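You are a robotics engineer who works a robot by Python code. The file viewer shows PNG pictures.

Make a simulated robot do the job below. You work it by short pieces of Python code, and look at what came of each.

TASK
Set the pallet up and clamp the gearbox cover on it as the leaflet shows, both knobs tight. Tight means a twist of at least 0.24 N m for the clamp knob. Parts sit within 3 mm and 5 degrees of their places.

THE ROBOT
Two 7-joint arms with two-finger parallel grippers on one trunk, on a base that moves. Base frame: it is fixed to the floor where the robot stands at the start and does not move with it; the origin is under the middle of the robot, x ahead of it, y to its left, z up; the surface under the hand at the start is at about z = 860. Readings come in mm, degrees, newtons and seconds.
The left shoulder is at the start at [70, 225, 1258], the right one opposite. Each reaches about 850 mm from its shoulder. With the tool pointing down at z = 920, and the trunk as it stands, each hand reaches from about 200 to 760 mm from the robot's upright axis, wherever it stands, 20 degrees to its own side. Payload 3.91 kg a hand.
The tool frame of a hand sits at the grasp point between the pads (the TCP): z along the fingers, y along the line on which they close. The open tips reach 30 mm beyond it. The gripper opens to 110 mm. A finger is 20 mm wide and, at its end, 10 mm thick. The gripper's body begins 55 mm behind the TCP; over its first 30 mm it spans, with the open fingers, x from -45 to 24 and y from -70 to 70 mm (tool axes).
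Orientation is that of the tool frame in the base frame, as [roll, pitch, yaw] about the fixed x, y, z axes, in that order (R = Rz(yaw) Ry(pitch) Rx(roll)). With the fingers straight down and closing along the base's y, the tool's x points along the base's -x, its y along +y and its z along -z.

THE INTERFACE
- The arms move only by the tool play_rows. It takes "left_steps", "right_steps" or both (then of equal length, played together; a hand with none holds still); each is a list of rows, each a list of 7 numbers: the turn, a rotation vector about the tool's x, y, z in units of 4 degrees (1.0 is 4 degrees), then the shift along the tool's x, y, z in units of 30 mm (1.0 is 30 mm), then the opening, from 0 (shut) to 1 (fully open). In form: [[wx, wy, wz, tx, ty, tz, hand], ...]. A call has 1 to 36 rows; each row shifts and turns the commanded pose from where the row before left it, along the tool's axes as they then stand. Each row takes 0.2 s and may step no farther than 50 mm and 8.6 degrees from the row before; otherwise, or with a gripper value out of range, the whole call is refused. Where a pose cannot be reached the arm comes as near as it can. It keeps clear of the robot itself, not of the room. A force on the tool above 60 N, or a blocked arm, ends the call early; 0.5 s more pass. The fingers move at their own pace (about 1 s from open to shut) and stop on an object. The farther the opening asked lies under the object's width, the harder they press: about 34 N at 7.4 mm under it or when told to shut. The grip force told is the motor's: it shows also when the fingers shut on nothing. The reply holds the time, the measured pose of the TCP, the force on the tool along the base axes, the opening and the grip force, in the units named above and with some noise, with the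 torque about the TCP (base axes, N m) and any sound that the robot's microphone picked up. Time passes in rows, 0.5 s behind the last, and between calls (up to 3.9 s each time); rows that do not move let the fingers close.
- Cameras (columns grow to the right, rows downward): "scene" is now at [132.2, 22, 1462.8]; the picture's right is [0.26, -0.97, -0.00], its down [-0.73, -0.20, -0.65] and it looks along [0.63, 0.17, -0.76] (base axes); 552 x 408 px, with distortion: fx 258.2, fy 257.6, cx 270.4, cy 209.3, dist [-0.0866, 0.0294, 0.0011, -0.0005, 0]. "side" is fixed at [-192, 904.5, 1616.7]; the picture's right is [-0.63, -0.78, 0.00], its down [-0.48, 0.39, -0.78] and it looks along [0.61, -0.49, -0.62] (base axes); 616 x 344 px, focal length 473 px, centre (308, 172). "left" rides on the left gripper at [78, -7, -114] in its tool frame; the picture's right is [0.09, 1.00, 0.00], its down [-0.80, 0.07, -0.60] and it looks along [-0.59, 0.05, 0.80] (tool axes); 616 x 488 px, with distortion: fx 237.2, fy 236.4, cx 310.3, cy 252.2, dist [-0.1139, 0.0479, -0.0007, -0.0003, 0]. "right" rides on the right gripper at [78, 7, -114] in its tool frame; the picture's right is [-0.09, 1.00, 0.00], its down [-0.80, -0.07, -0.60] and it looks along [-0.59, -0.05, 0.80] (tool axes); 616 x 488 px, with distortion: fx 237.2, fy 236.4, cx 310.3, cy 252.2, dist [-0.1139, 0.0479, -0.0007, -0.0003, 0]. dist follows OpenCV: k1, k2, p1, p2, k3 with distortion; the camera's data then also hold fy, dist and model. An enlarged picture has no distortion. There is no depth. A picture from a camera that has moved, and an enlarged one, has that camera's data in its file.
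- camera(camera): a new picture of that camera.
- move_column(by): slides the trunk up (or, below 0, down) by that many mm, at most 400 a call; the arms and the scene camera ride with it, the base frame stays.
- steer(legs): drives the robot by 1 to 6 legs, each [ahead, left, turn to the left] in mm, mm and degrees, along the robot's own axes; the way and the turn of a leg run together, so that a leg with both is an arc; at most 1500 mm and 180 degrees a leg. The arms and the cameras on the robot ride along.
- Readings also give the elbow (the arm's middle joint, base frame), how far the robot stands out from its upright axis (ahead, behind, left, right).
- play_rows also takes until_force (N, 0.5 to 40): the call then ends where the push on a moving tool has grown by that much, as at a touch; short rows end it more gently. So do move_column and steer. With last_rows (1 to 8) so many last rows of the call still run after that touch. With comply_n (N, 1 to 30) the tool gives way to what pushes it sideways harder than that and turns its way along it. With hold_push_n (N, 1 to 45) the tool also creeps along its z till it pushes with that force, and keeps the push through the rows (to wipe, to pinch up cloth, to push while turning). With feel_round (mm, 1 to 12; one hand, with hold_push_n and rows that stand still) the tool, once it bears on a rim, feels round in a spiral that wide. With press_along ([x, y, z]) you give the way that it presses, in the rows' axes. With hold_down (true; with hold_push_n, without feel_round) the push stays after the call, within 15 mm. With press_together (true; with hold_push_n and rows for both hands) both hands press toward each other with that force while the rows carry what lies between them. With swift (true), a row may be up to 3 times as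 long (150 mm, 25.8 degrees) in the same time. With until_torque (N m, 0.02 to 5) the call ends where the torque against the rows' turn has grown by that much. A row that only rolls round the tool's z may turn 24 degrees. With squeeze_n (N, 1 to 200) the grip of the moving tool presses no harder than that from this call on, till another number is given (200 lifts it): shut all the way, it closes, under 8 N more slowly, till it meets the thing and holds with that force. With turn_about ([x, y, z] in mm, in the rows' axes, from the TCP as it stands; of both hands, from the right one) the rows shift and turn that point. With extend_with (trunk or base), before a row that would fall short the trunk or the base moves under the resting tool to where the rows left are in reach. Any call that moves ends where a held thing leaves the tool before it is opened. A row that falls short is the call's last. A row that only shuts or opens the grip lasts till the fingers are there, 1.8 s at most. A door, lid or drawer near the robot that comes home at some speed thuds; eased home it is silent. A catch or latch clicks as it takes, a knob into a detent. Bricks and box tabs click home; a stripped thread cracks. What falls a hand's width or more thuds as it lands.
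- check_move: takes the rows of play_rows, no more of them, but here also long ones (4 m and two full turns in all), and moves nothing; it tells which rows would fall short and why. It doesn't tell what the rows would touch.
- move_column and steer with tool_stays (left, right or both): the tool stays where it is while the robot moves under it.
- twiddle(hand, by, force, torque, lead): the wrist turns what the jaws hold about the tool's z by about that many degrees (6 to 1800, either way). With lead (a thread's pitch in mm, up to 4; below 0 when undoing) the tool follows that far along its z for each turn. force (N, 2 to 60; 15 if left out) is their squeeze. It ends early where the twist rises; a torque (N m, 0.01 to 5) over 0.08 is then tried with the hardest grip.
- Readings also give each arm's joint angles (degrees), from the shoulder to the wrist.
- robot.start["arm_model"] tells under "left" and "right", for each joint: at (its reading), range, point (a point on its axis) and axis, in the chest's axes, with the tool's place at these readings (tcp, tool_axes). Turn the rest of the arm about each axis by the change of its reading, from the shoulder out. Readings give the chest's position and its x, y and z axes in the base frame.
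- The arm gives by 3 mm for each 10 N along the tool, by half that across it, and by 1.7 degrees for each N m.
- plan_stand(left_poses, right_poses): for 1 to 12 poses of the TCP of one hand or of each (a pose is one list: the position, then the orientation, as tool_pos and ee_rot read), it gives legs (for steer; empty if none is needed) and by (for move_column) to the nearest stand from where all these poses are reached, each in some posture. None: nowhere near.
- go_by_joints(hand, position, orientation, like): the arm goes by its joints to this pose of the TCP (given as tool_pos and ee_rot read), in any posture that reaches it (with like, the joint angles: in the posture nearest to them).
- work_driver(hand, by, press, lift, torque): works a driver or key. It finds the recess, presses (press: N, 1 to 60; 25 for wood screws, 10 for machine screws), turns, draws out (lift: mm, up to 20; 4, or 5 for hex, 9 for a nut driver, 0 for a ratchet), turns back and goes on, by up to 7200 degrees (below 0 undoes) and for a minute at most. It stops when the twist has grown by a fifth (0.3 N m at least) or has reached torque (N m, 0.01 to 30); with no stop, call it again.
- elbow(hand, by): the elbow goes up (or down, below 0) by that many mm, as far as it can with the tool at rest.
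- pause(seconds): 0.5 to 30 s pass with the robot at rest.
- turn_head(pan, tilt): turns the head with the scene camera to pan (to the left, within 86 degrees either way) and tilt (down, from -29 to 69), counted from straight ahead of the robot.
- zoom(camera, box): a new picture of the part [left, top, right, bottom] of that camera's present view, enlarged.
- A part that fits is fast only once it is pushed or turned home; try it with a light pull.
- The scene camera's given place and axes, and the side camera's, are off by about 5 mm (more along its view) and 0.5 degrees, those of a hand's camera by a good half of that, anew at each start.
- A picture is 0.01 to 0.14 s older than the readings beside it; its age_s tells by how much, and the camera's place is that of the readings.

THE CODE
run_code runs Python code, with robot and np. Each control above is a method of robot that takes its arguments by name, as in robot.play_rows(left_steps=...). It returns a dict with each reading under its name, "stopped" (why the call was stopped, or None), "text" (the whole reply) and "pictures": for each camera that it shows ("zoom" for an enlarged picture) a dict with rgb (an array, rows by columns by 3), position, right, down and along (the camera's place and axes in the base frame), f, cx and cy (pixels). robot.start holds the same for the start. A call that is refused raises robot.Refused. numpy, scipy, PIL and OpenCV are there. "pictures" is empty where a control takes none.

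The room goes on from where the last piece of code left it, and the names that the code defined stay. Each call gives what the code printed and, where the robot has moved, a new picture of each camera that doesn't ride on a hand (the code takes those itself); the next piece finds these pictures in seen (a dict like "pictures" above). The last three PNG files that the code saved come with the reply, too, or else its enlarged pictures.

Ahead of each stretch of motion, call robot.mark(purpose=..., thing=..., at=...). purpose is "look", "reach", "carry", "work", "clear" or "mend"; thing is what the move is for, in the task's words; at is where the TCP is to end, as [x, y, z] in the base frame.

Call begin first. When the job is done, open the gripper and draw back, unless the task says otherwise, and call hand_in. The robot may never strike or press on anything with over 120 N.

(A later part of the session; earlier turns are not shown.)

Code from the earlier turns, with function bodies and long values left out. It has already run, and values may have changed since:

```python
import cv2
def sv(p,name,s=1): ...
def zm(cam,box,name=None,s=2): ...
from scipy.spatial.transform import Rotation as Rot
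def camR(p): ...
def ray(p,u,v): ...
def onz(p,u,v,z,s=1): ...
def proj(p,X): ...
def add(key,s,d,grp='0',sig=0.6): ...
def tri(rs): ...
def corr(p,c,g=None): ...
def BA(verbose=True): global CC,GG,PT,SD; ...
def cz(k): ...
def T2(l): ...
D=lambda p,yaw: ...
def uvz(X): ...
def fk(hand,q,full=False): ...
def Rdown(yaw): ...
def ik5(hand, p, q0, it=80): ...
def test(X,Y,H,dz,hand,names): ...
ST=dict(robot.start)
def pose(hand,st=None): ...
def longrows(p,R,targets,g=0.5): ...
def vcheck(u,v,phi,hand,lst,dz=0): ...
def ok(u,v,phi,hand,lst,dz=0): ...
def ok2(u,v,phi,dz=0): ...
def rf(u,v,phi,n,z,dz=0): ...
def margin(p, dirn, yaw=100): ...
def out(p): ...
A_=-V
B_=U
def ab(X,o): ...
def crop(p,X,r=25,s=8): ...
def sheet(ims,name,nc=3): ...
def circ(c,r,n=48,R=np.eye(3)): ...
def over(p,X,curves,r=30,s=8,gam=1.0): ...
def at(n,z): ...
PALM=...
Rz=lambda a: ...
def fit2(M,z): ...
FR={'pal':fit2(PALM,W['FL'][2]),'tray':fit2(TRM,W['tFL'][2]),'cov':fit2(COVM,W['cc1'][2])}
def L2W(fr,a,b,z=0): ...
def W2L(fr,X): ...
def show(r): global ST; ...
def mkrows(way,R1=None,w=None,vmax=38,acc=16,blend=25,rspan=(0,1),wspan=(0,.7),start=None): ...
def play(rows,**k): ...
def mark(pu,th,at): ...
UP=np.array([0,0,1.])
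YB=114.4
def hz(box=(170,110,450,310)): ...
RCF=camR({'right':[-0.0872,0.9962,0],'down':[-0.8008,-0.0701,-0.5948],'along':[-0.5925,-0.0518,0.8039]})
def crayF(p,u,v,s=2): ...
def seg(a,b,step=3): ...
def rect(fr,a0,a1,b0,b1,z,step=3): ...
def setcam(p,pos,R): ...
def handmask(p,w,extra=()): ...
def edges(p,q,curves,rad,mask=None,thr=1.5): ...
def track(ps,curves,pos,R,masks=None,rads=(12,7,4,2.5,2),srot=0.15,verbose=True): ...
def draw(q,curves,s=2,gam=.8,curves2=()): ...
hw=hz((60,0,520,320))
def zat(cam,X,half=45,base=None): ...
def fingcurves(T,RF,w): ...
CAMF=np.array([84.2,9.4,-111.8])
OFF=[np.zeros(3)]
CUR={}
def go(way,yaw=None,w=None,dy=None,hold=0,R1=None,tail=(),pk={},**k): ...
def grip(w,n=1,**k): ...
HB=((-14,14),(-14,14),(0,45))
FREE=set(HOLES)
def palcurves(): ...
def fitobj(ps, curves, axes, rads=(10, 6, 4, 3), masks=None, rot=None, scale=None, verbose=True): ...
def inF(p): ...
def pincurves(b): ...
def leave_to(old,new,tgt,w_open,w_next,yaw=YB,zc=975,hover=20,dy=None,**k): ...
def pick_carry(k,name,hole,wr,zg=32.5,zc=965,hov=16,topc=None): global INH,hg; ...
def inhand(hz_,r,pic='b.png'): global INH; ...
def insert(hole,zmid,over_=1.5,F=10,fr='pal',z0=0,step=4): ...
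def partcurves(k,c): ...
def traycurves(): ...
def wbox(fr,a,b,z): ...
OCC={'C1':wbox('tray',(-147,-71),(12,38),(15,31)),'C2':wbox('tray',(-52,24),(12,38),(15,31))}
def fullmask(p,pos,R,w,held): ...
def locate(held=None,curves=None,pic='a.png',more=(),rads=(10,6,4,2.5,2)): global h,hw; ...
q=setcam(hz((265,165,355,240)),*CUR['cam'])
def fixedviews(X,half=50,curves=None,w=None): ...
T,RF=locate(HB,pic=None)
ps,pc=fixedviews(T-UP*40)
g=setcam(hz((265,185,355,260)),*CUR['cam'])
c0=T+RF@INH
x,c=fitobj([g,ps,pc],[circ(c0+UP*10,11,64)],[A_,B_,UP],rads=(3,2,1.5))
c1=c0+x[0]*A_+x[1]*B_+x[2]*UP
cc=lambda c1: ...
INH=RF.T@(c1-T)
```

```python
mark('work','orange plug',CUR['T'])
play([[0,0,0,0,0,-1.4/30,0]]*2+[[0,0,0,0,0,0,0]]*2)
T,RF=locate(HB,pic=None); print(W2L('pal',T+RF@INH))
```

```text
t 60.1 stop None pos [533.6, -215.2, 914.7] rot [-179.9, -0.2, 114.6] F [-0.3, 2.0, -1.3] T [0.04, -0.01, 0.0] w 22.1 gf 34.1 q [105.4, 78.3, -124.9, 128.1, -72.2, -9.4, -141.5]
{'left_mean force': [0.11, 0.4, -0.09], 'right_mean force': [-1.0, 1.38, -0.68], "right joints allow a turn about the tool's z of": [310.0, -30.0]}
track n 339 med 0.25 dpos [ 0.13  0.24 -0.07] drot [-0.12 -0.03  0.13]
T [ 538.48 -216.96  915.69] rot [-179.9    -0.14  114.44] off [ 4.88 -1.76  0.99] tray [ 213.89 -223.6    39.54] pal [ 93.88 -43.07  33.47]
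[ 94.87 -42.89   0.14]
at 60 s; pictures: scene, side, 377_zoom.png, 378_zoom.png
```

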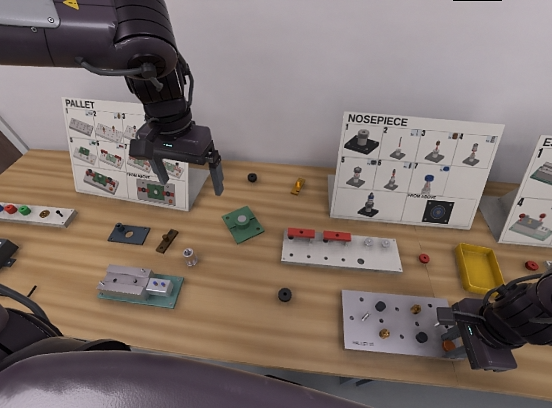

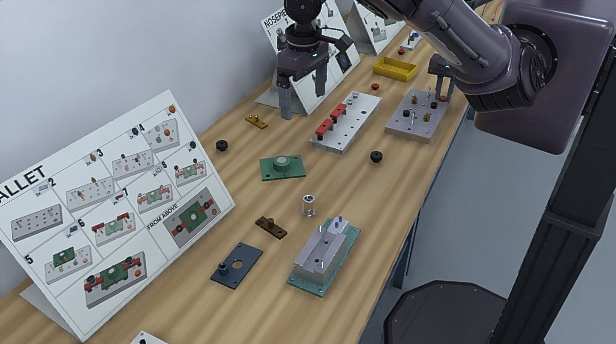

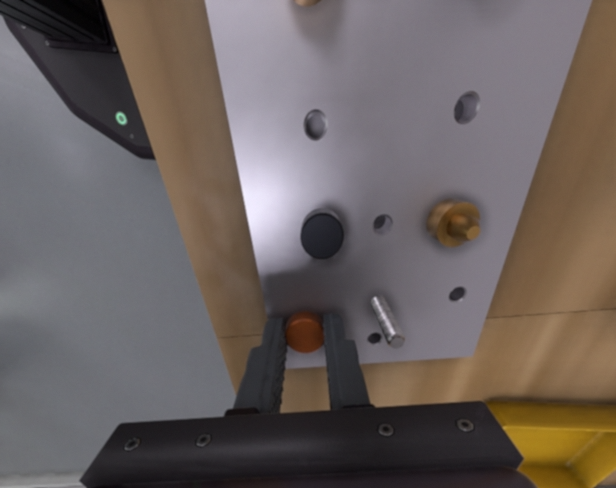

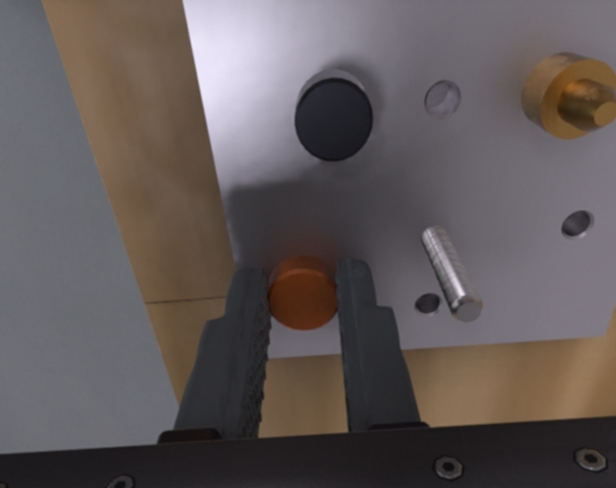

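```python
YC=97.8
ctgt=FR['cov'][0]+UP*37
bp=np.array([*ST['robot x, y, heading'][:2],0]); pre=bp+Rz(-22)@(ctgt-bp); pre[2]=962; print(pre,W2L('tray',pre))
T=CUR['T']; way=[[T[0],T[1],978],[*(T+(pre-T)*.6)[:2],978],pre]
chk=robot.check_move(right_steps=mkrows(way+[[pre[0],pre[1],900]],Rdown(YC-22),62,start=(CUR['T'],CUR['R'])))['text']; print(chk)
assert 'every row' in chk
mark('clear','orange plug',T); grip(33)
mark('reach','gearbox cover',ctgt)
go(way,YC-22,64,blend=22,acc=14,wspan=(.25,.8),rspan=(.2,1))
r=robot.steer(legs=[[0,0,22]]); show(r); print(r['robot x, y, heading'])
def covcurves(o=None,t=None):
    if o is None: o,t=FR['cov']
    FR['_']=[o,t]
    return rect('_',-55,55,-42.8,42.8,0,2)+[circ(L2W('_',40*s,30*s),5.3,32) for s in(-1,1)]+[circ(o+UP*23,12,48)]
locate(curves=covcurves()+traycurves());
```

```text
[696.98 150.42 962.  ] [-54.9   72.79  85.85]
every row is in reach
t 61.3 stop None pos [534.6, -216.8, 915.4] rot [-179.8, -0.3, 114.4] F [0.7, -1.1, 0.4] T [-0.02, -0.01, -0.01] w 33.2 gf 0.1 q [105.5, 78.3, -124.9, 128.1, -72.3, -9.3, -141.6]
{'left_mean force': [-0.4, 0.03, 0.0], 'right_mean force': [-0.39, 1.06, -0.92], "right joints allow a turn about the tool's z of": [310.0, -30.0]}
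t 64.8 stop None pos [689.8, 153.9, 962.4] rot [-180.0, 0.1, 76.2] F [1.1, 0.2, 0.2] T [-0.02, -0.02, -0.01] w 64.4 gf 0.1 q [98.5, -3.0, -115.8, 54.7, -72.8, 21.8, -91.4]
{"right joints allow a turn about the tool's z of": [270.0, -100.0]}
t 66.5 stop None pos [590.9, 348.0, 962.4] rot [-180.0, 0.1, 98.1] F [0.2, 0.7, 0.6] T [0.04, 0.02, -0.03] w 64.4 gf 0.1 q [98.6, -2.7, -115.8, 55.1, -72.8, 21.6, -91.4]
[131.8, -3.3, 37.5]
track n 598 med 0.25 dpos [ 0.56  1.09 -0.86] drot [-0.06 -0.19 -0.15]
T [595.76 347.45 962.44] rot [-179.77    0.01   98.03] off [ 4.86 -0.55  0.04] tray [-276.16   62.22   86.29] pal [-396.49  242.19   80.21]
at 66 s; pictures: scene, side, a.png
```

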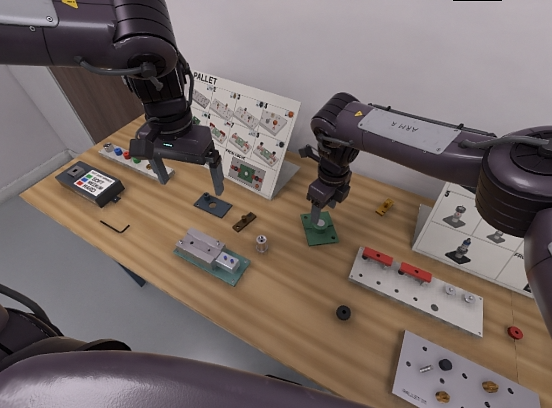

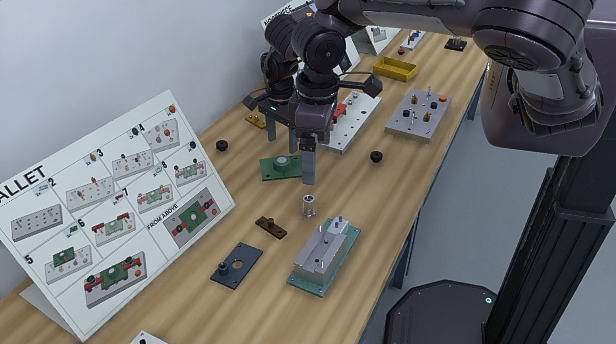

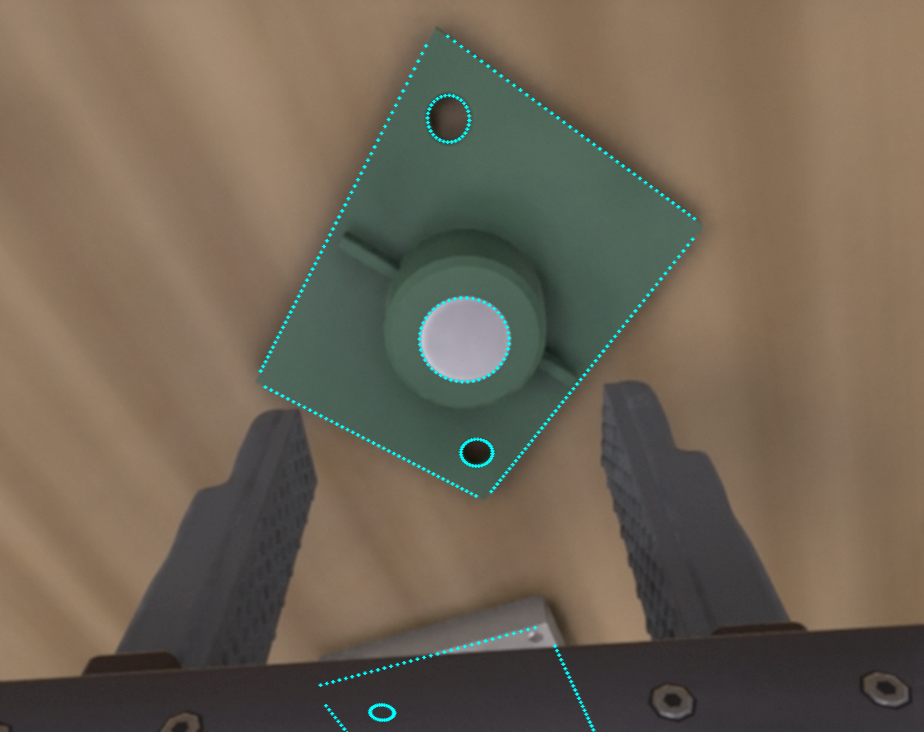

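```python
locate(curves=covcurves(),pic=None)
go([ctgt+UP*25,ctgt],YC,acc=10); grip(0)
T,RF=locate(curves=covcurves()); print('cov',W2L('cov',T))
INH=RF.T@(FR['cov'][0]-T); RINH=RF.T@Rz(FR['cov'][1]); print(INH)
```

```text
track n 598 med 0.25 dpos [ 0.57 -0.09  0.1 ] drot [-0.07 -0.19 -0.14]
T [595.75 347.45 962.45] rot [-179.77    0.01   98.03] off [ 4.85 -0.55  0.05] tray [-276.17   62.22   86.3 ] pal [-396.5   242.19   80.23]
t 68.5 stop None pos [592.5, 352.4, 905.3] rot [180.0, 0.1, 98.1] F [0.1, 0.4, 0.1] T [0.02, -0.02, 0.02] w 64.4 gf 0.1 q [92.1, -5.4, -119.1, 49.2, -68.2, 20.1, -92.5]
{"right joints allow a turn about the tool's z of": [280.0, -100.0]}
t 69.8 stop None pos [592.4, 351.0, 905.3] rot [179.4, -0.1, 97.7] F [-1.7, -0.4, 1.9] T [0.07, -0.26, -0.01] w 43.5 gf 34.2 q [92.2, -5.1, -118.8, 50.0, -68.1, 19.4, -91.8]
{'left_mean force': [0.19, -0.17, 0.03], 'right_mean force': [0.19, -0.03, 1.44], "right joints allow a turn about the tool's z of": [280.0, -100.0]}
track n 434 med 0.25 dpos [ 1.07 -0.04  0.74] drot [ 0.1  -0.05 -0.02]
T [597.64 350.49 906.01] rot [179.64  -0.18  97.57] off [ 5.24 -0.51  0.71] tray [-278.15   65.2    29.86] pal [-398.48  245.16   23.79]
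cov [ 0.12  0.02 40.11]
[-0.01 -0.2  40.11]
at 70 s; pictures: scene, side, a.png
```

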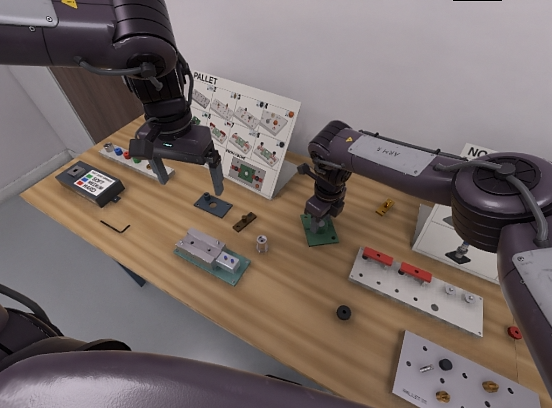

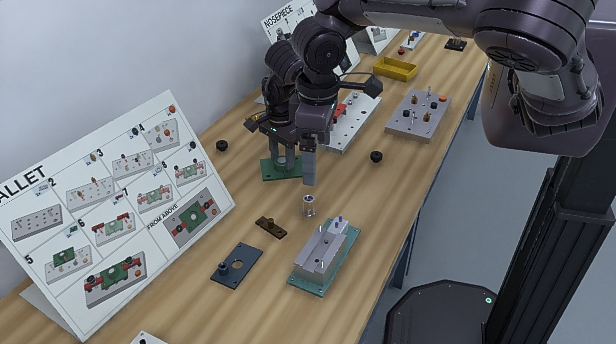

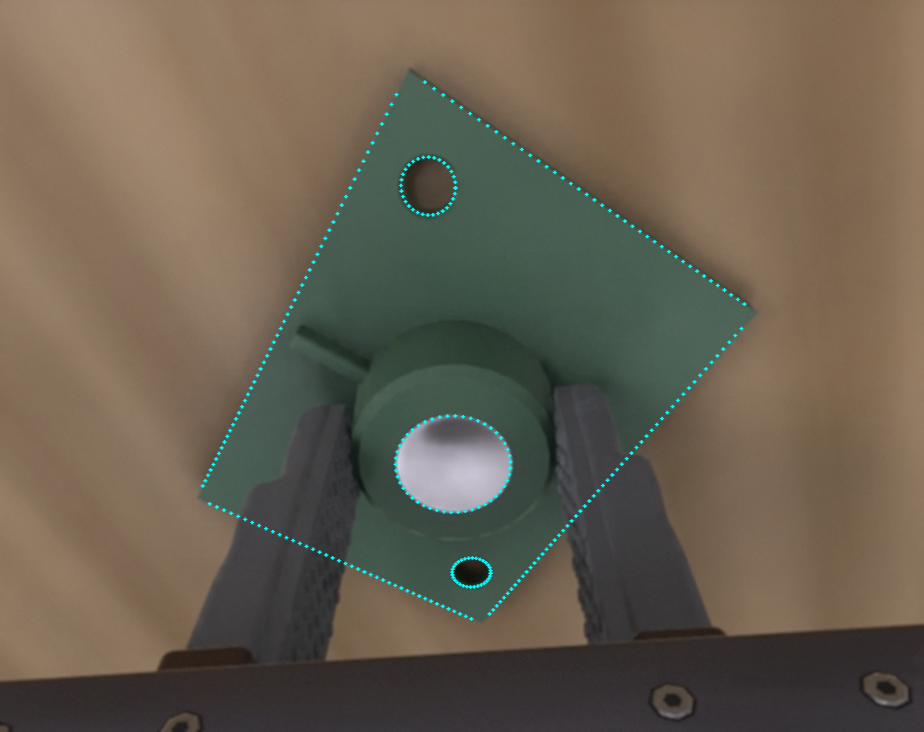

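```python
Rt=Rz(FR['pal'][1])@RINH.T; dst=L2W('pal',0,0,20)-Rt@INH
bp=np.array([*ST['robot x, y, heading'][:2],0]); pre=bp+Rz(22)@(dst-bp); pre[2]=985; print(pre)
way=[[T[0],T[1],975],pre]
chk=robot.check_move(right_steps=mkrows(way+[[pre[0],pre[1],935]],Rz(22)@Rt,0,start=(CUR['T'],CUR['R'])))['text']; print(chk)
assert 'every row' in chk
mark('carry','gearbox cover',dst)
go(way,R1=Rz(22)@Rt,blend=30,acc=10,vmax=34,rspan=(.15,1))
r=robot.steer(legs=[[0,0,-22]]); show(r); print(r['robot x, y, heading'])
HB=((-1,1),(-1,1),(0,1))
def heldocc(a,b,z):
    p0,R0=pose('right'); OCC['held']=p0+OFF[0]+(INH+np.array([[x,y,zz] for x in a for y in b for zz in z])@RINH.T)@R0.T
heldocc((-58,58),(-46,46),(-6,0))
T,RF=locate(); sv(hw,'b.png',1.5); sv(zat('side',T-UP*60,55),'c.png',2)
```

```text
[550.73  46.85 985.  ]
every row is in reach
t 74.0 stop None pos [547.0, 47.2, 983.6] rot [179.9, -0.1, 173.3] F [-0.5, -0.3, -2.7] T [-0.03, -0.04, -0.01] w 43.5 gf 34.0 q [119.8, 53.2, -126.3, 131.0, -69.8, 5.5, -152.6]
{"right joints allow a turn about the tool's z of": [320.0, -20.0]}
t 75.7 stop None pos [537.7, -108.8, 983.0] rot [180.0, 0.0, 151.6] F [0.3, 0.1, -2.5] T [0.01, -0.02, 0.01] w 43.5 gf 33.8 q [119.8, 53.3, -126.3, 131.0, -69.8, 5.4, -152.6]
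[134.5, -6.1, 16.1]
track n 536 med 0.26 dpos [-1.53 -0.02 -0.5 ] drot [-0.19 -0.01  0.1 ]
T [ 541.73 -109.41  983.45] rot [179.92   0.17 151.55] off [ 4.03 -0.61  0.45] tray [ 117.33 -176.1   107.3 ] pal [ -2.73   4.31 101.22]
at 76 s; pictures: scene, side, a.png, b.png, c.png
```

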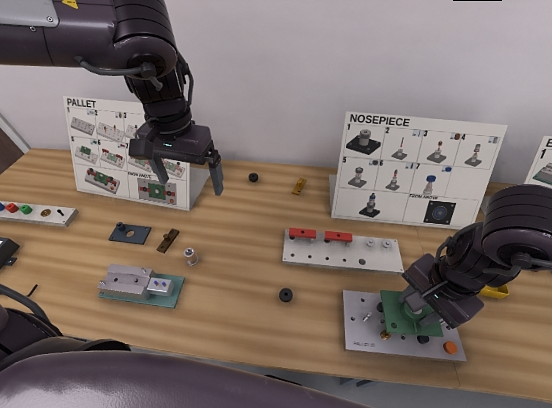

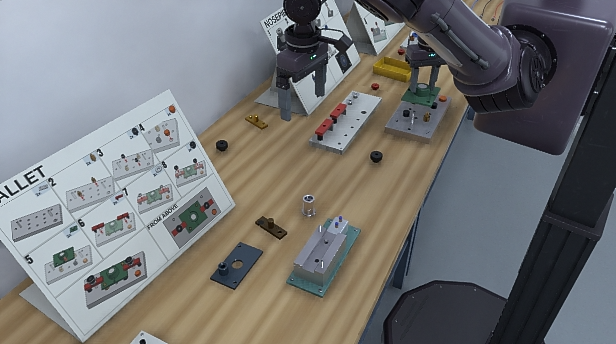

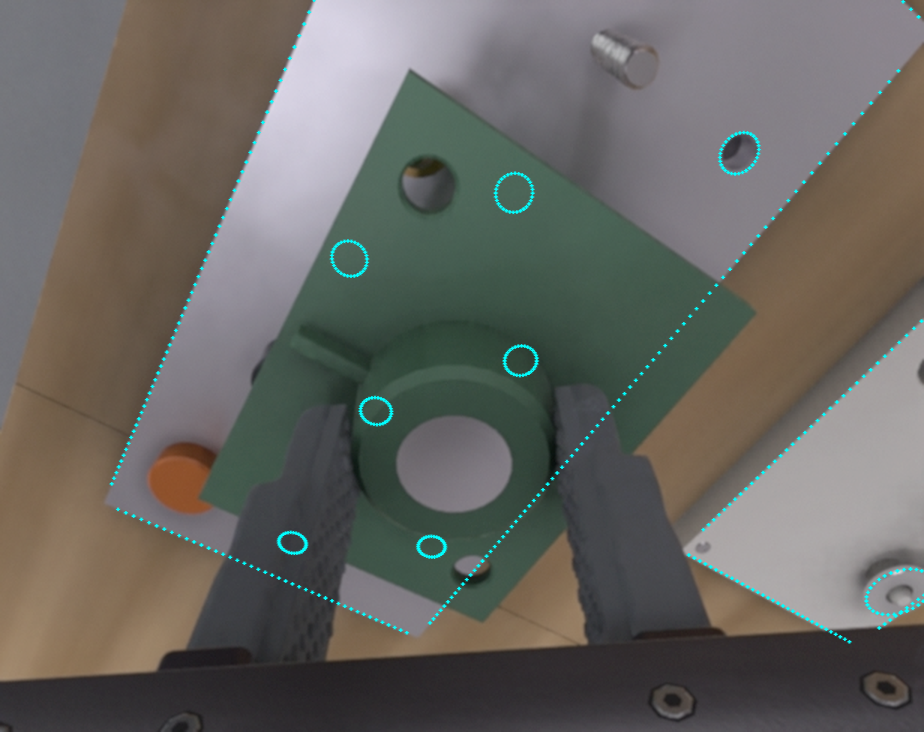

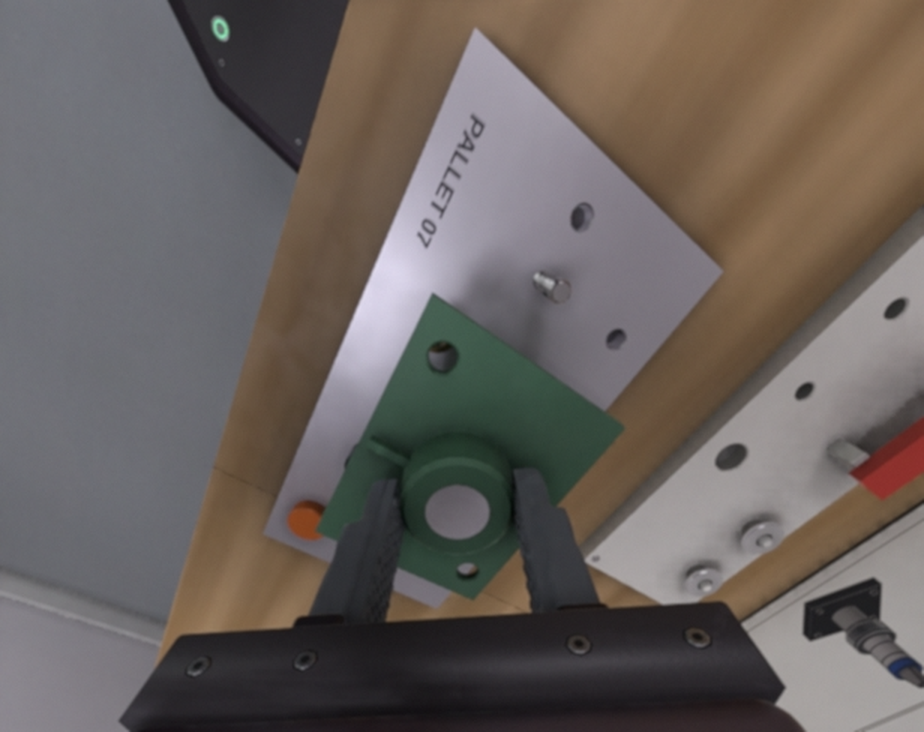

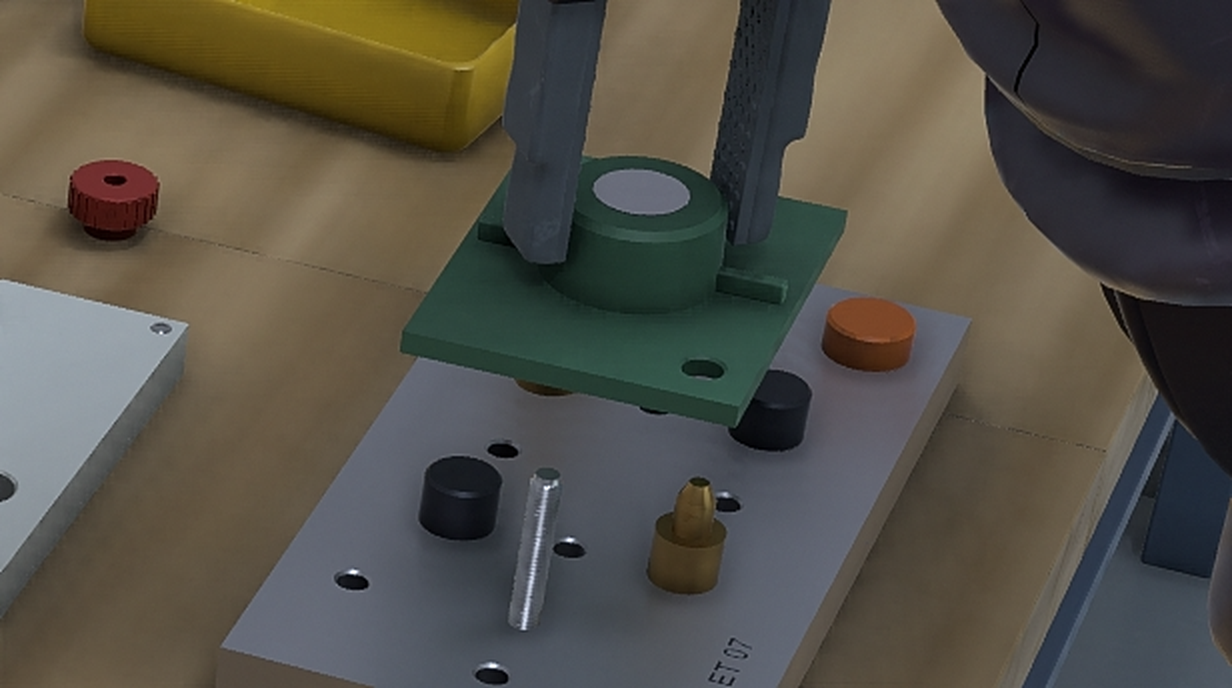

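```python
Rt=Rz(FR['pal'][1])@RINH.T; dst=L2W('pal',0,0,20)-Rt@INH
go([dst+UP*26,dst+UP*16],R1=Rt,acc=8)
heldocc((-58,58),(-46,46),(-6,0)); T,RF=locate(pic='b.png')
rep=lambda:print('cover',W2L('pal',CUR['T']+CUR['R']@INH),Rot.from_matrix(Rz(FR['pal'][1]).T@CUR['R']@RINH).as_rotvec(degrees=True))
rep()
assert np.abs(W2L('pal',T+RF@INH)[:2]).max()<2.5
go([dst+UP*13,dst-UP*1.5],R1=Rt,vmax=4,acc=4,blend=2,pk=dict(until_force=12))
heldocc((-58,58),(-46,46),(-6,0)); T,RF=locate(); rep()
```

```text
t 76.8 stop None pos [534.6, -112.4, 956.8] rot [179.8, -0.6, 151.2] F [-0.3, 0.8, -2.9] T [0.03, 0.05, -0.01] w 43.5 gf 34.3 q [116.1, 53.7, -128.1, 130.1, -67.2, 1.4, -153.7]
{"right joints allow a turn about the tool's z of": [330.0, -20.0]}
track n 443 med 0.25 dpos [-0.48 -0.25  0.26] drot [-0.31  0.04  0.13]
T [ 538.63 -113.65  957.97] rot [179.74  -0.28 151.05] off [ 4.03 -1.25  1.17] tray [ 119.91 -180.68   81.82] pal [-0.15 -0.27 75.74]
cover [-0.28 -0.38 35.63] [-0.14  0.02 -0.02]
t 78.5 stop None pos [534.8, -112.5, 942.2] rot [179.5, -0.3, 151.1] F [-0.1, 0.1, -1.0] T [0.0, -0.01, 0.03] w 43.5 gf 33.4 q [112.6, 53.6, -127.9, 129.0, -66.2, -1.6, -154.6]
{"right joints allow a turn about the tool's z of": [330.0, -20.0]}
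track n 420 med 0.24 dpos [-0.51  0.25 -2.01] drot [-0.34  0.14  0.16]
T [ 538.9  -113.71  941.81] rot [179.38   0.02 151.  ] off [ 4.1  -1.21 -0.39] tray [ 120.07 -180.46   65.66] pal [ 0.02 -0.04 59.58]
cover [-0.1   0.17 19.47] [ 0.33  0.   -0.06]
at 78 s; pictures: scene, side, b.png, a.png
```

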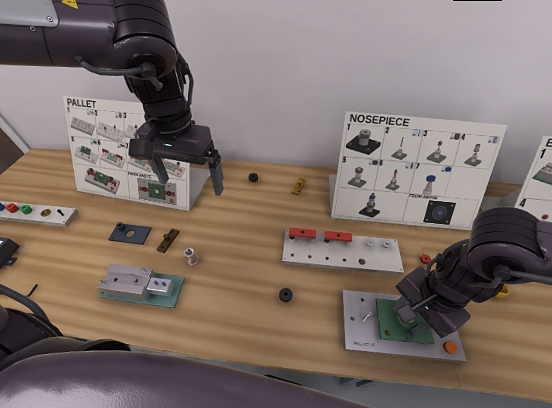

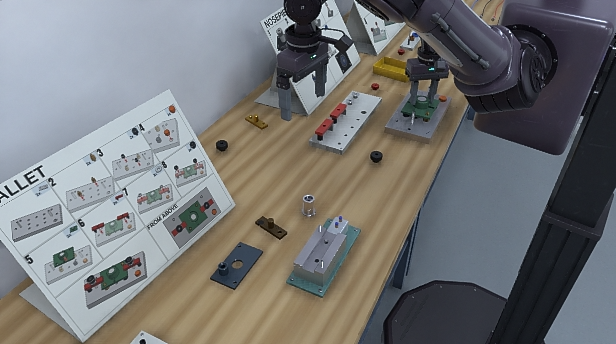

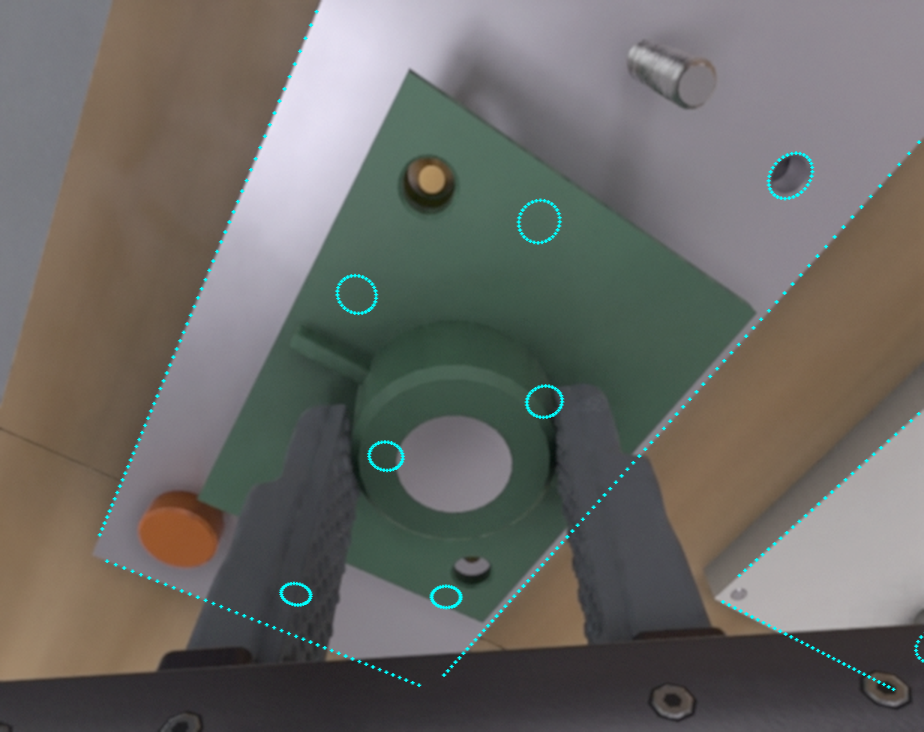

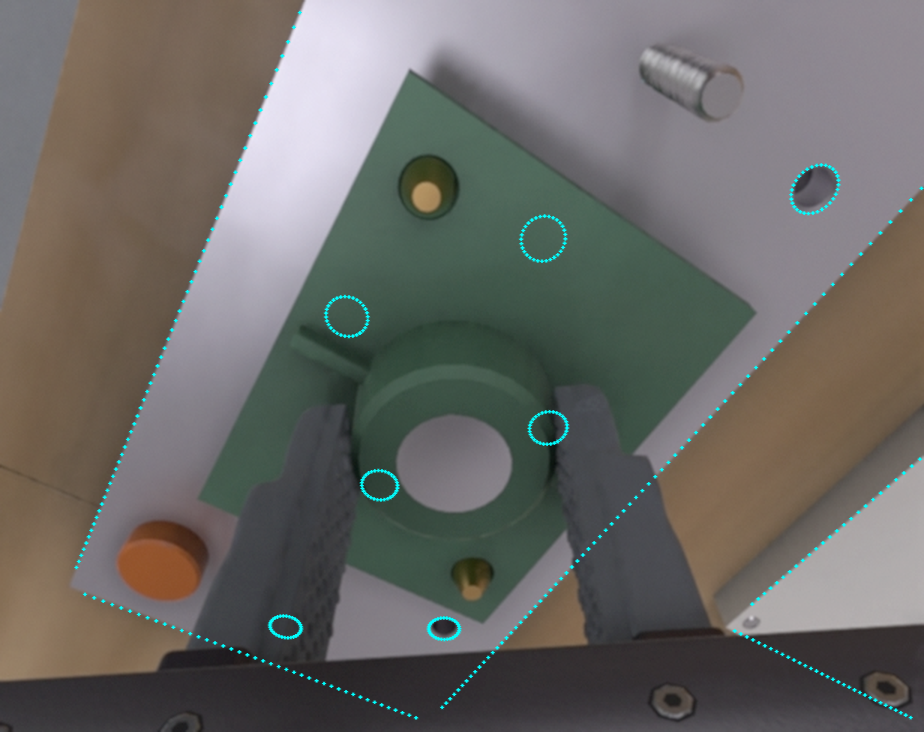

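```python
del OCC['held']; FR['cov']=[L2W('pal',0,0,20),FR['pal'][1]]
OCC['cov']=wbox('pal',(-56,56),(-44,44),(14,20))
FREE-={'ML','MR','FM','BM'}
tgt=L2W('tray',-111,24.8,48)
leave_to('gearbox cover','first clamp strap',tgt,60,40,zc=978,hover=20,rspan=(.2,.9))
def clampcurves(o,t,z=29.5):
    FR['_']=[np.array(o),t]
    return rect('_',-36,36,-11,11,z,1.5)+[circ(L2W('_',0,0,z),5.2,32)]
T,RF=locate(more=clampcurves(L2W('tray',-109,24.8),FR['tray'][1])); sv(zat('side',FR['pal'][0],50),'b.png',2)
```

```text
t 79.2 stop None pos [535.3, -113.5, 940.2] rot [179.5, -0.3, 151.1] F [-0.1, 0.0, 0.0] T [-0.03, -0.04, 0.0] w 59.3 gf 0.2 q [112.5, 53.6, -127.9, 128.9, -66.1, -1.6, -154.7]
{'left_mean force': [0.07, 0.07, -0.17], 'right_mean force': [-0.29, -0.2, 0.52], "right joints allow a turn about the tool's z of": [330.0, -20.0]}
t 82.9 stop None pos [624.8, 181.9, 942.1] rot [-179.6, 0.0, 114.6] F [0.3, 0.3, -0.4] T [0.01, -0.01, 0.0] w 40.3 gf 0.1 q [98.3, -4.0, -114.8, 65.9, -69.6, 17.8, -117.5]
{"right joints allow a turn about the tool's z of": [300.0, -80.0]}
track n 184 med 0.25 dpos [ 0.45 -0.06  1.27] drot [ 0.01 -0.02  0.03]
T [629.37 181.03 942.7 ] rot [-179.73   -0.18  114.54] off [ 4.57 -0.87  0.6 ] tray [-110.76   23.91   66.55] pal [-231.05  204.07   60.47]
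at 83 s; pictures: scene, side, a.png, b.png
```

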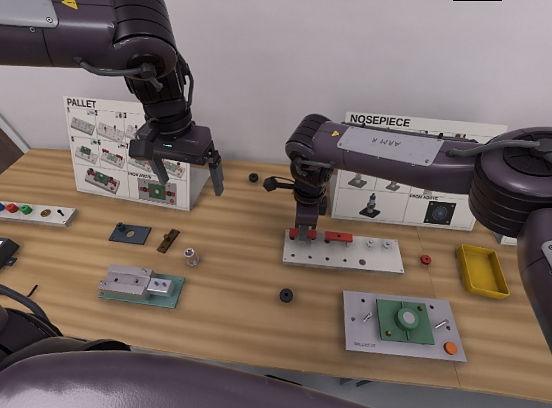

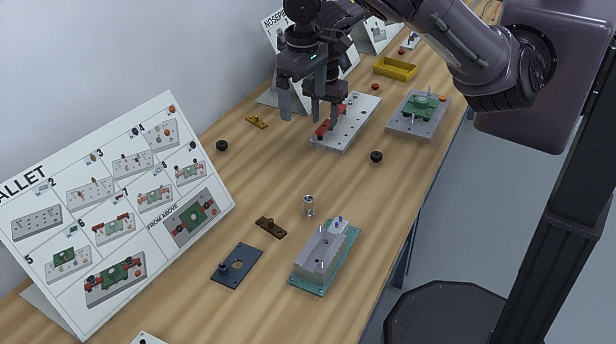

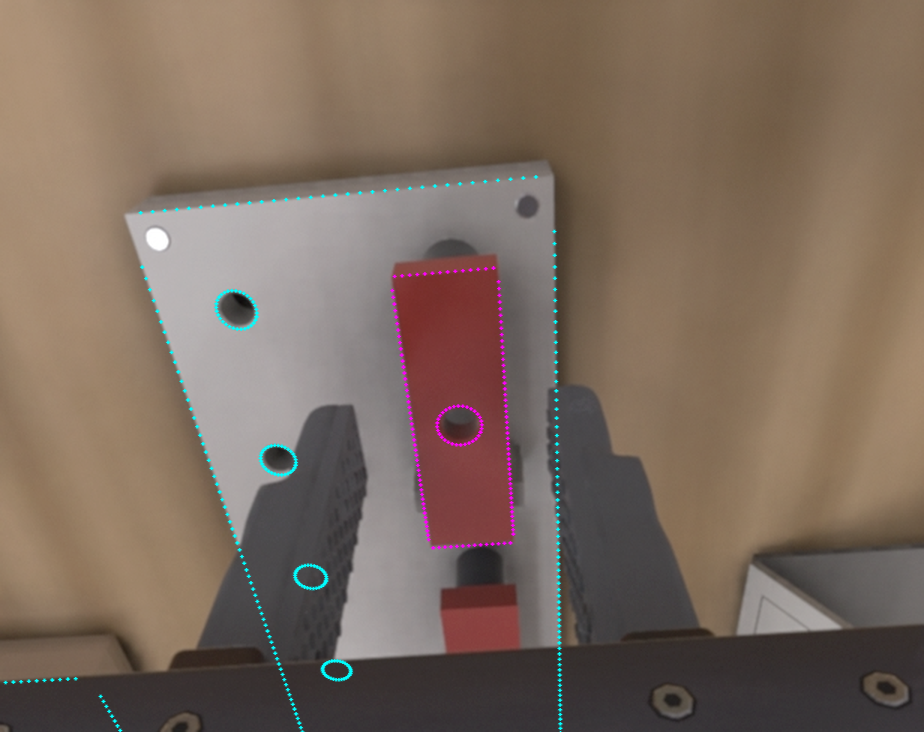

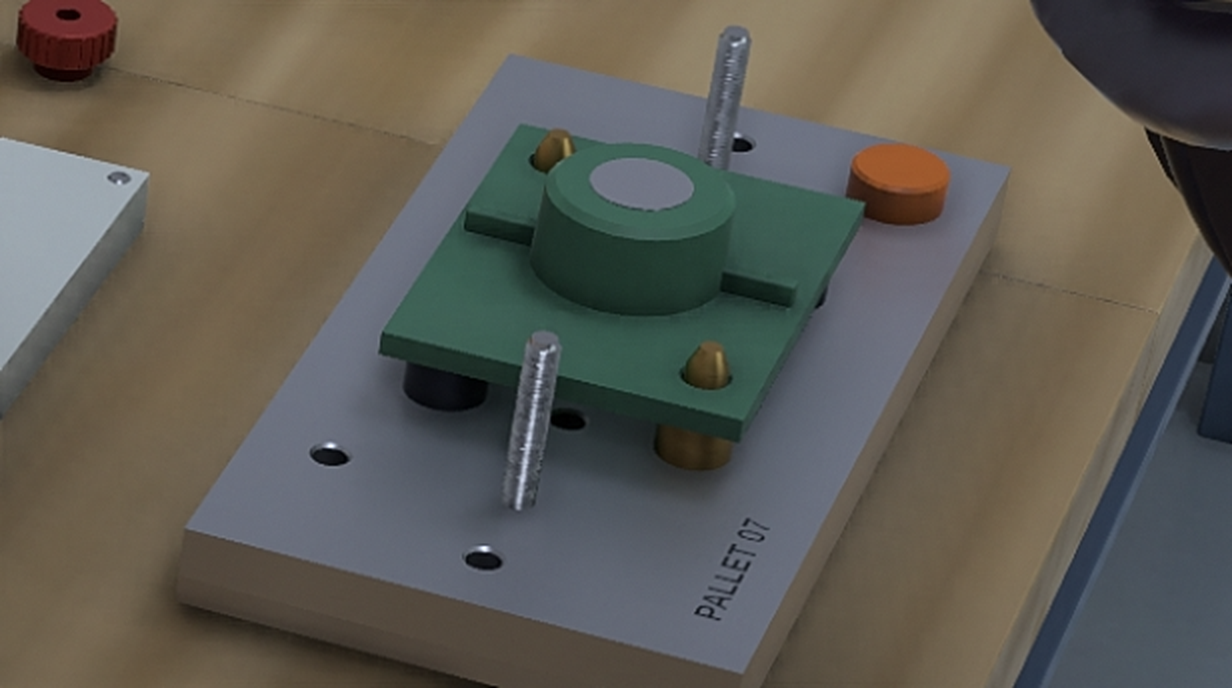

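```python
def clamp_inhand(pic='b.png'):
    global INH,RINH
    g=hz((225,130,395,300)); cv_=clampcurves([0,0,0],0)
    pos,R=track([g],cv_,RINH.T@(CAMF-INH),RINH.T@RCF,[handmask(g,ST['right_width']+1)],rads=(8,5,3,2),srot=0.4)
    RINH=RCF@R.T; INH=CAMF-RINH@pos; draw(setcam(g,pos,R),cv_,1.5).save(pic); print('INH',INH)
def rep(t=0): 
    x=W2L('pal',CUR['T']+CUR['R']@INH); print('part',x,Rot.from_matrix(Rz(FR['pal'][1]+t).T@CUR['R']@RINH).as_rotvec(degrees=True),'hole',W2L('pal',CUR['T']+CUR['R']@(INH+RINH@[0,0,25])),'heel',W2L('pal',CUR['T']+CUR['R']@(INH+RINH@[-26,0,-8]))); return x
go([tgt+UP*10,tgt],YB,acc=8); grip(0)
T,RF=locate(pic=None); INH=RF.T@(L2W('tray',-109,24.8)-T); RINH=RF.T@Rz(FR['tray'][1]); print(INH); clamp_inhand()
assert 18<ST['right_width']<23
del OCC['C1']
Rt=Rz(FR['pal'][1])@RINH.T; dst=L2W('pal',-80,0,0)-Rt@INH
mark('carry','first clamp strap',dst)
go([[T[0],T[1],974],[dst[0],dst[1],974],dst+UP*30],blend=25,acc=12)
heldocc((-38,38),(-13,13),(-5,31)); locate(); clamp_inhand(); rep(); sv(zat('side',FR['pal'][0],50),'c.png',2)
```

```text
t 84.2 stop None pos [626.4, 183.4, 924.1] rot [-179.6, 0.0, 114.6] F [-0.7, 0.5, -0.3] T [0.02, -0.02, 0.0] w 40.3 gf 0.0 q [96.2, -4.8, -116.1, 64.1, -68.2, 17.1, -117.9]
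{"right joints allow a turn about the tool's z of": [300.0, -80.0]}
t 84.9 stop None pos [626.7, 183.5, 924.3] rot [179.9, -0.1, 114.7] F [-1.0, 0.5, 0.2] T [-0.02, 0.03, 0.01] w 21.8 gf 33.8 q [96.3, -4.6, -116.0, 64.7, -68.0, 16.6, -117.6]
{'left_mean force': [0.11, -0.09, 0.21], 'right_mean force': [-0.12, -0.07, -0.06], "right joints allow a turn about the tool's z of": [300.0, -80.0]}
track n 225 med 0.26 dpos [-0.74 -0.64  0.04] drot [ 0.01 -0.09  0.16]
T [630.12 182.25 924.65] rot [179.89  -0.29 114.51] off [ 3.42 -1.25  0.35] tray [-111.56   25.11   48.5 ] pal [-231.85  205.26   42.43]
[-2.81 -0.41 48.49]
track n 65 med 0.23 dpos [-0.57 -0.34  1.16] drot [ 0.03 -0.04  0.03]
INH [-3.47  0.03 49.6 ]
t 88.4 stop None pos [500.8, -36.7, 962.4] rot [179.9, -0.2, 114.6] F [0.4, 0.2, -0.9] T [0.01, 0.02, 0.0] w 21.8 gf 34.0 q [108.4, 38.4, -116.5, 129.7, -69.4, 1.6, -100.4]
{"right joints allow a turn about the tool's z of": [270.0, -70.0]}
track n 525 med 0.26 dpos [1.04 0.56 0.33] drot [-0.04 -0.04  0.15]
T [505.13 -37.51 963.14] rot [179.9   -0.16 114.48] off [ 4.33 -0.81  0.74] tray [  36.74 -179.65   86.99] pal [-83.32   0.67  80.92]
track n 61 med 0.2 dpos [ 0.08 -0.07  0.33] drot [ 0.09  0.05 -0.15]
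INH [-3.64 -0.02 49.78]
part [-79.82   0.74  31.12] [ 0.04 -0.26 -0.08] hole [-79.93   0.72  56.12] heel [-105.78    0.78   23.01]
at 88 s; pictures: scene, side, a.png, b.png, c.png
```

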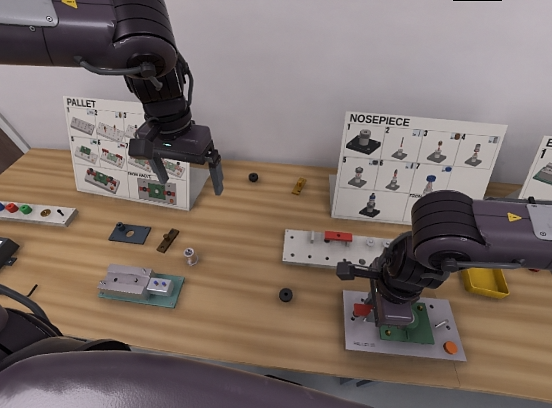

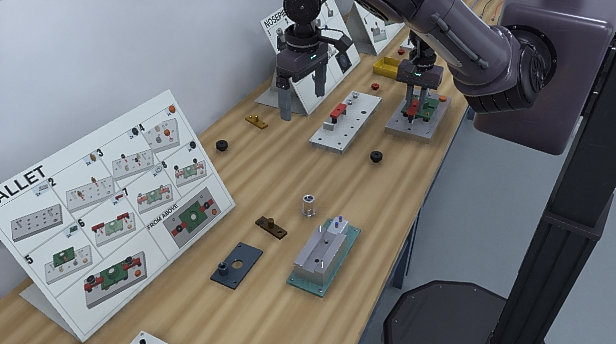

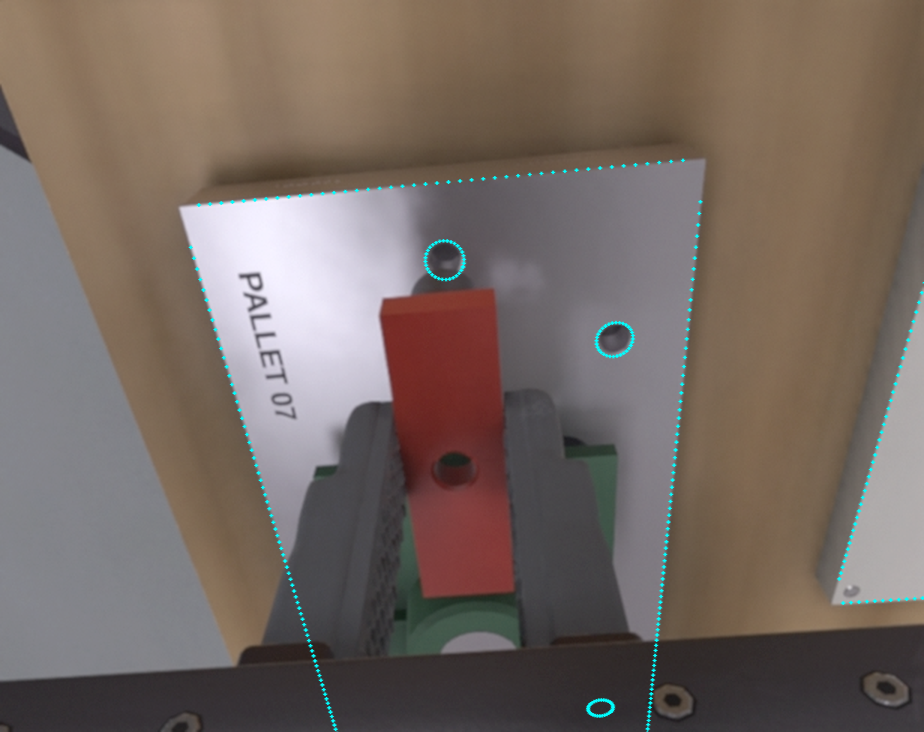

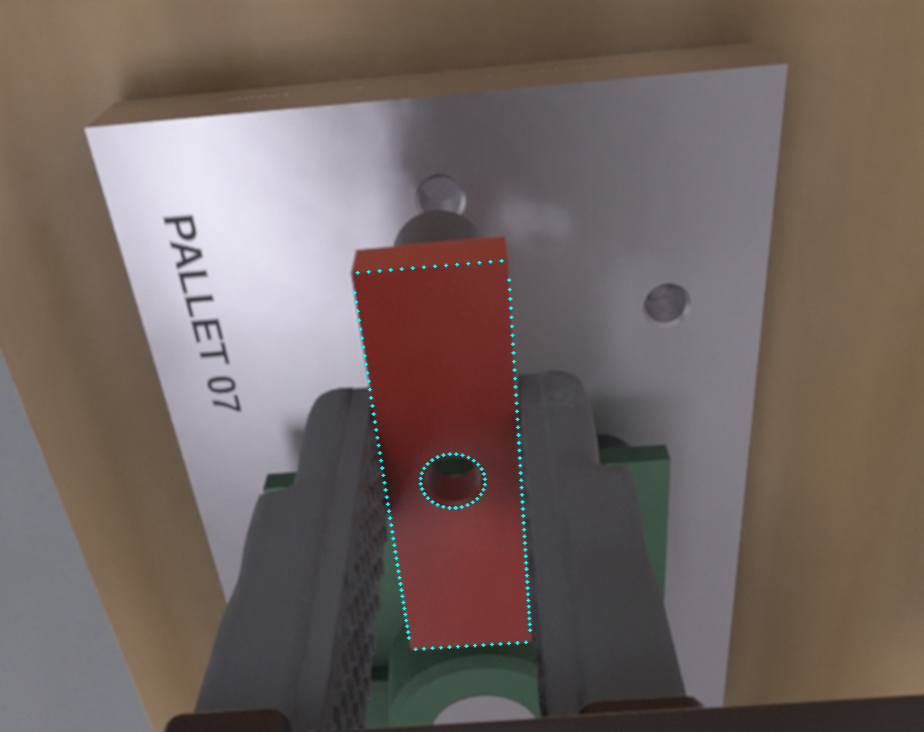

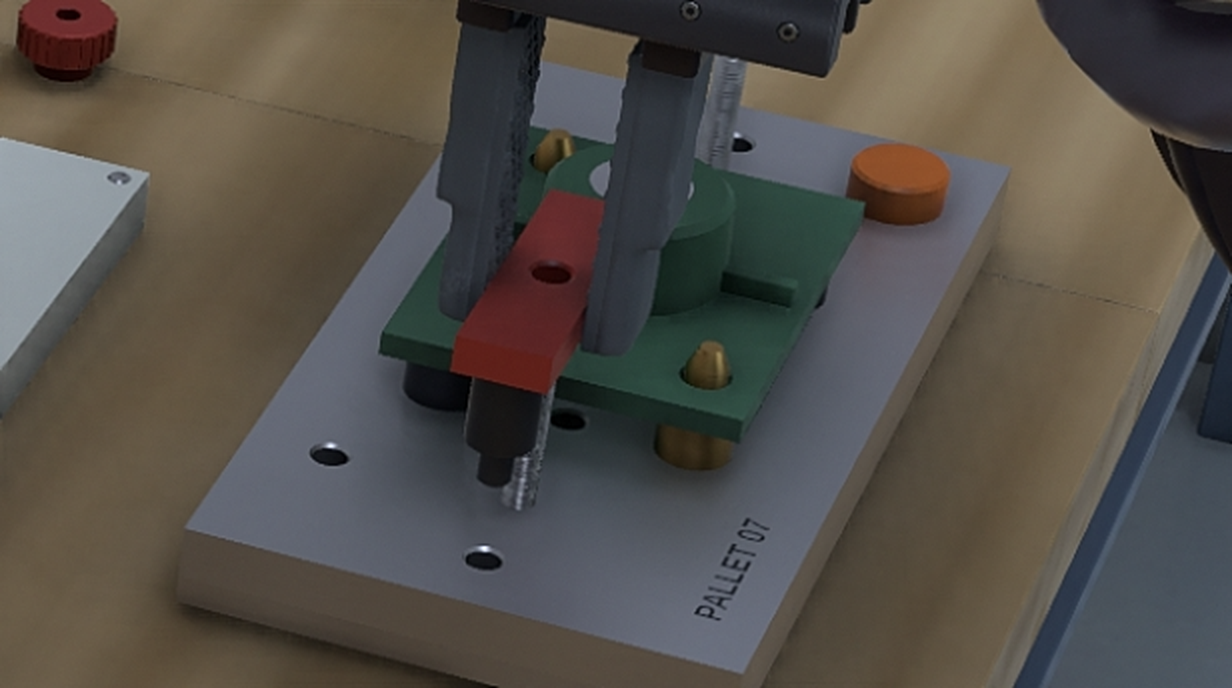

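```python
INH=np.array([-3.15,0,49.0]); FREE.discard('HL')
def insert(hole,zmid,over_=1.5,F=10,z0=0,step=4,occ=None):
    dst=L2W('pal',*hole,z0)-CUR['R']@INH
    r=go([dst+UP*zmid,dst-UP*over_],vmax=step,acc=4,blend=2,pk=dict(until_force=F))
    if occ: heldocc(*occ)
    T,RF=locate(HB); x=W2L('pal',T+RF@INH); print('part at',x); return x-[*hole,z0]
CO=((-38,38),(-13,13),(-5,31))
e=insert((-80,0),27,step=5,occ=CO); sv(zat('side',FR['pal'][0],50),'c.png',2)
```

```text
t 90.2 stop None pos [500.6, -37.7, 930.4] rot [179.6, -0.2, 114.6] F [2.6, 0.2, 1.7] T [0.02, -0.08, 0.0] w 21.8 gf 34.0 q [104.9, 37.0, -120.2, 127.7, -65.8, -3.6, -101.8]
{"right joints allow a turn about the tool's z of": [270.0, -70.0]}
track n 364 med 0.26 dpos [-1.06 -0.39 -0.14] drot [0.04 0.16 0.05]
T [504.11 -38.7  930.92] rot [179.4   -0.24 114.54] off [ 3.51 -1.    0.52] tray [  37.4  -181.08   54.77] pal [-82.66  -0.75  48.69]
part at [-79.71  -0.23  -0.32]
at 90 s; pictures: scene, side, a.png, c.png
```

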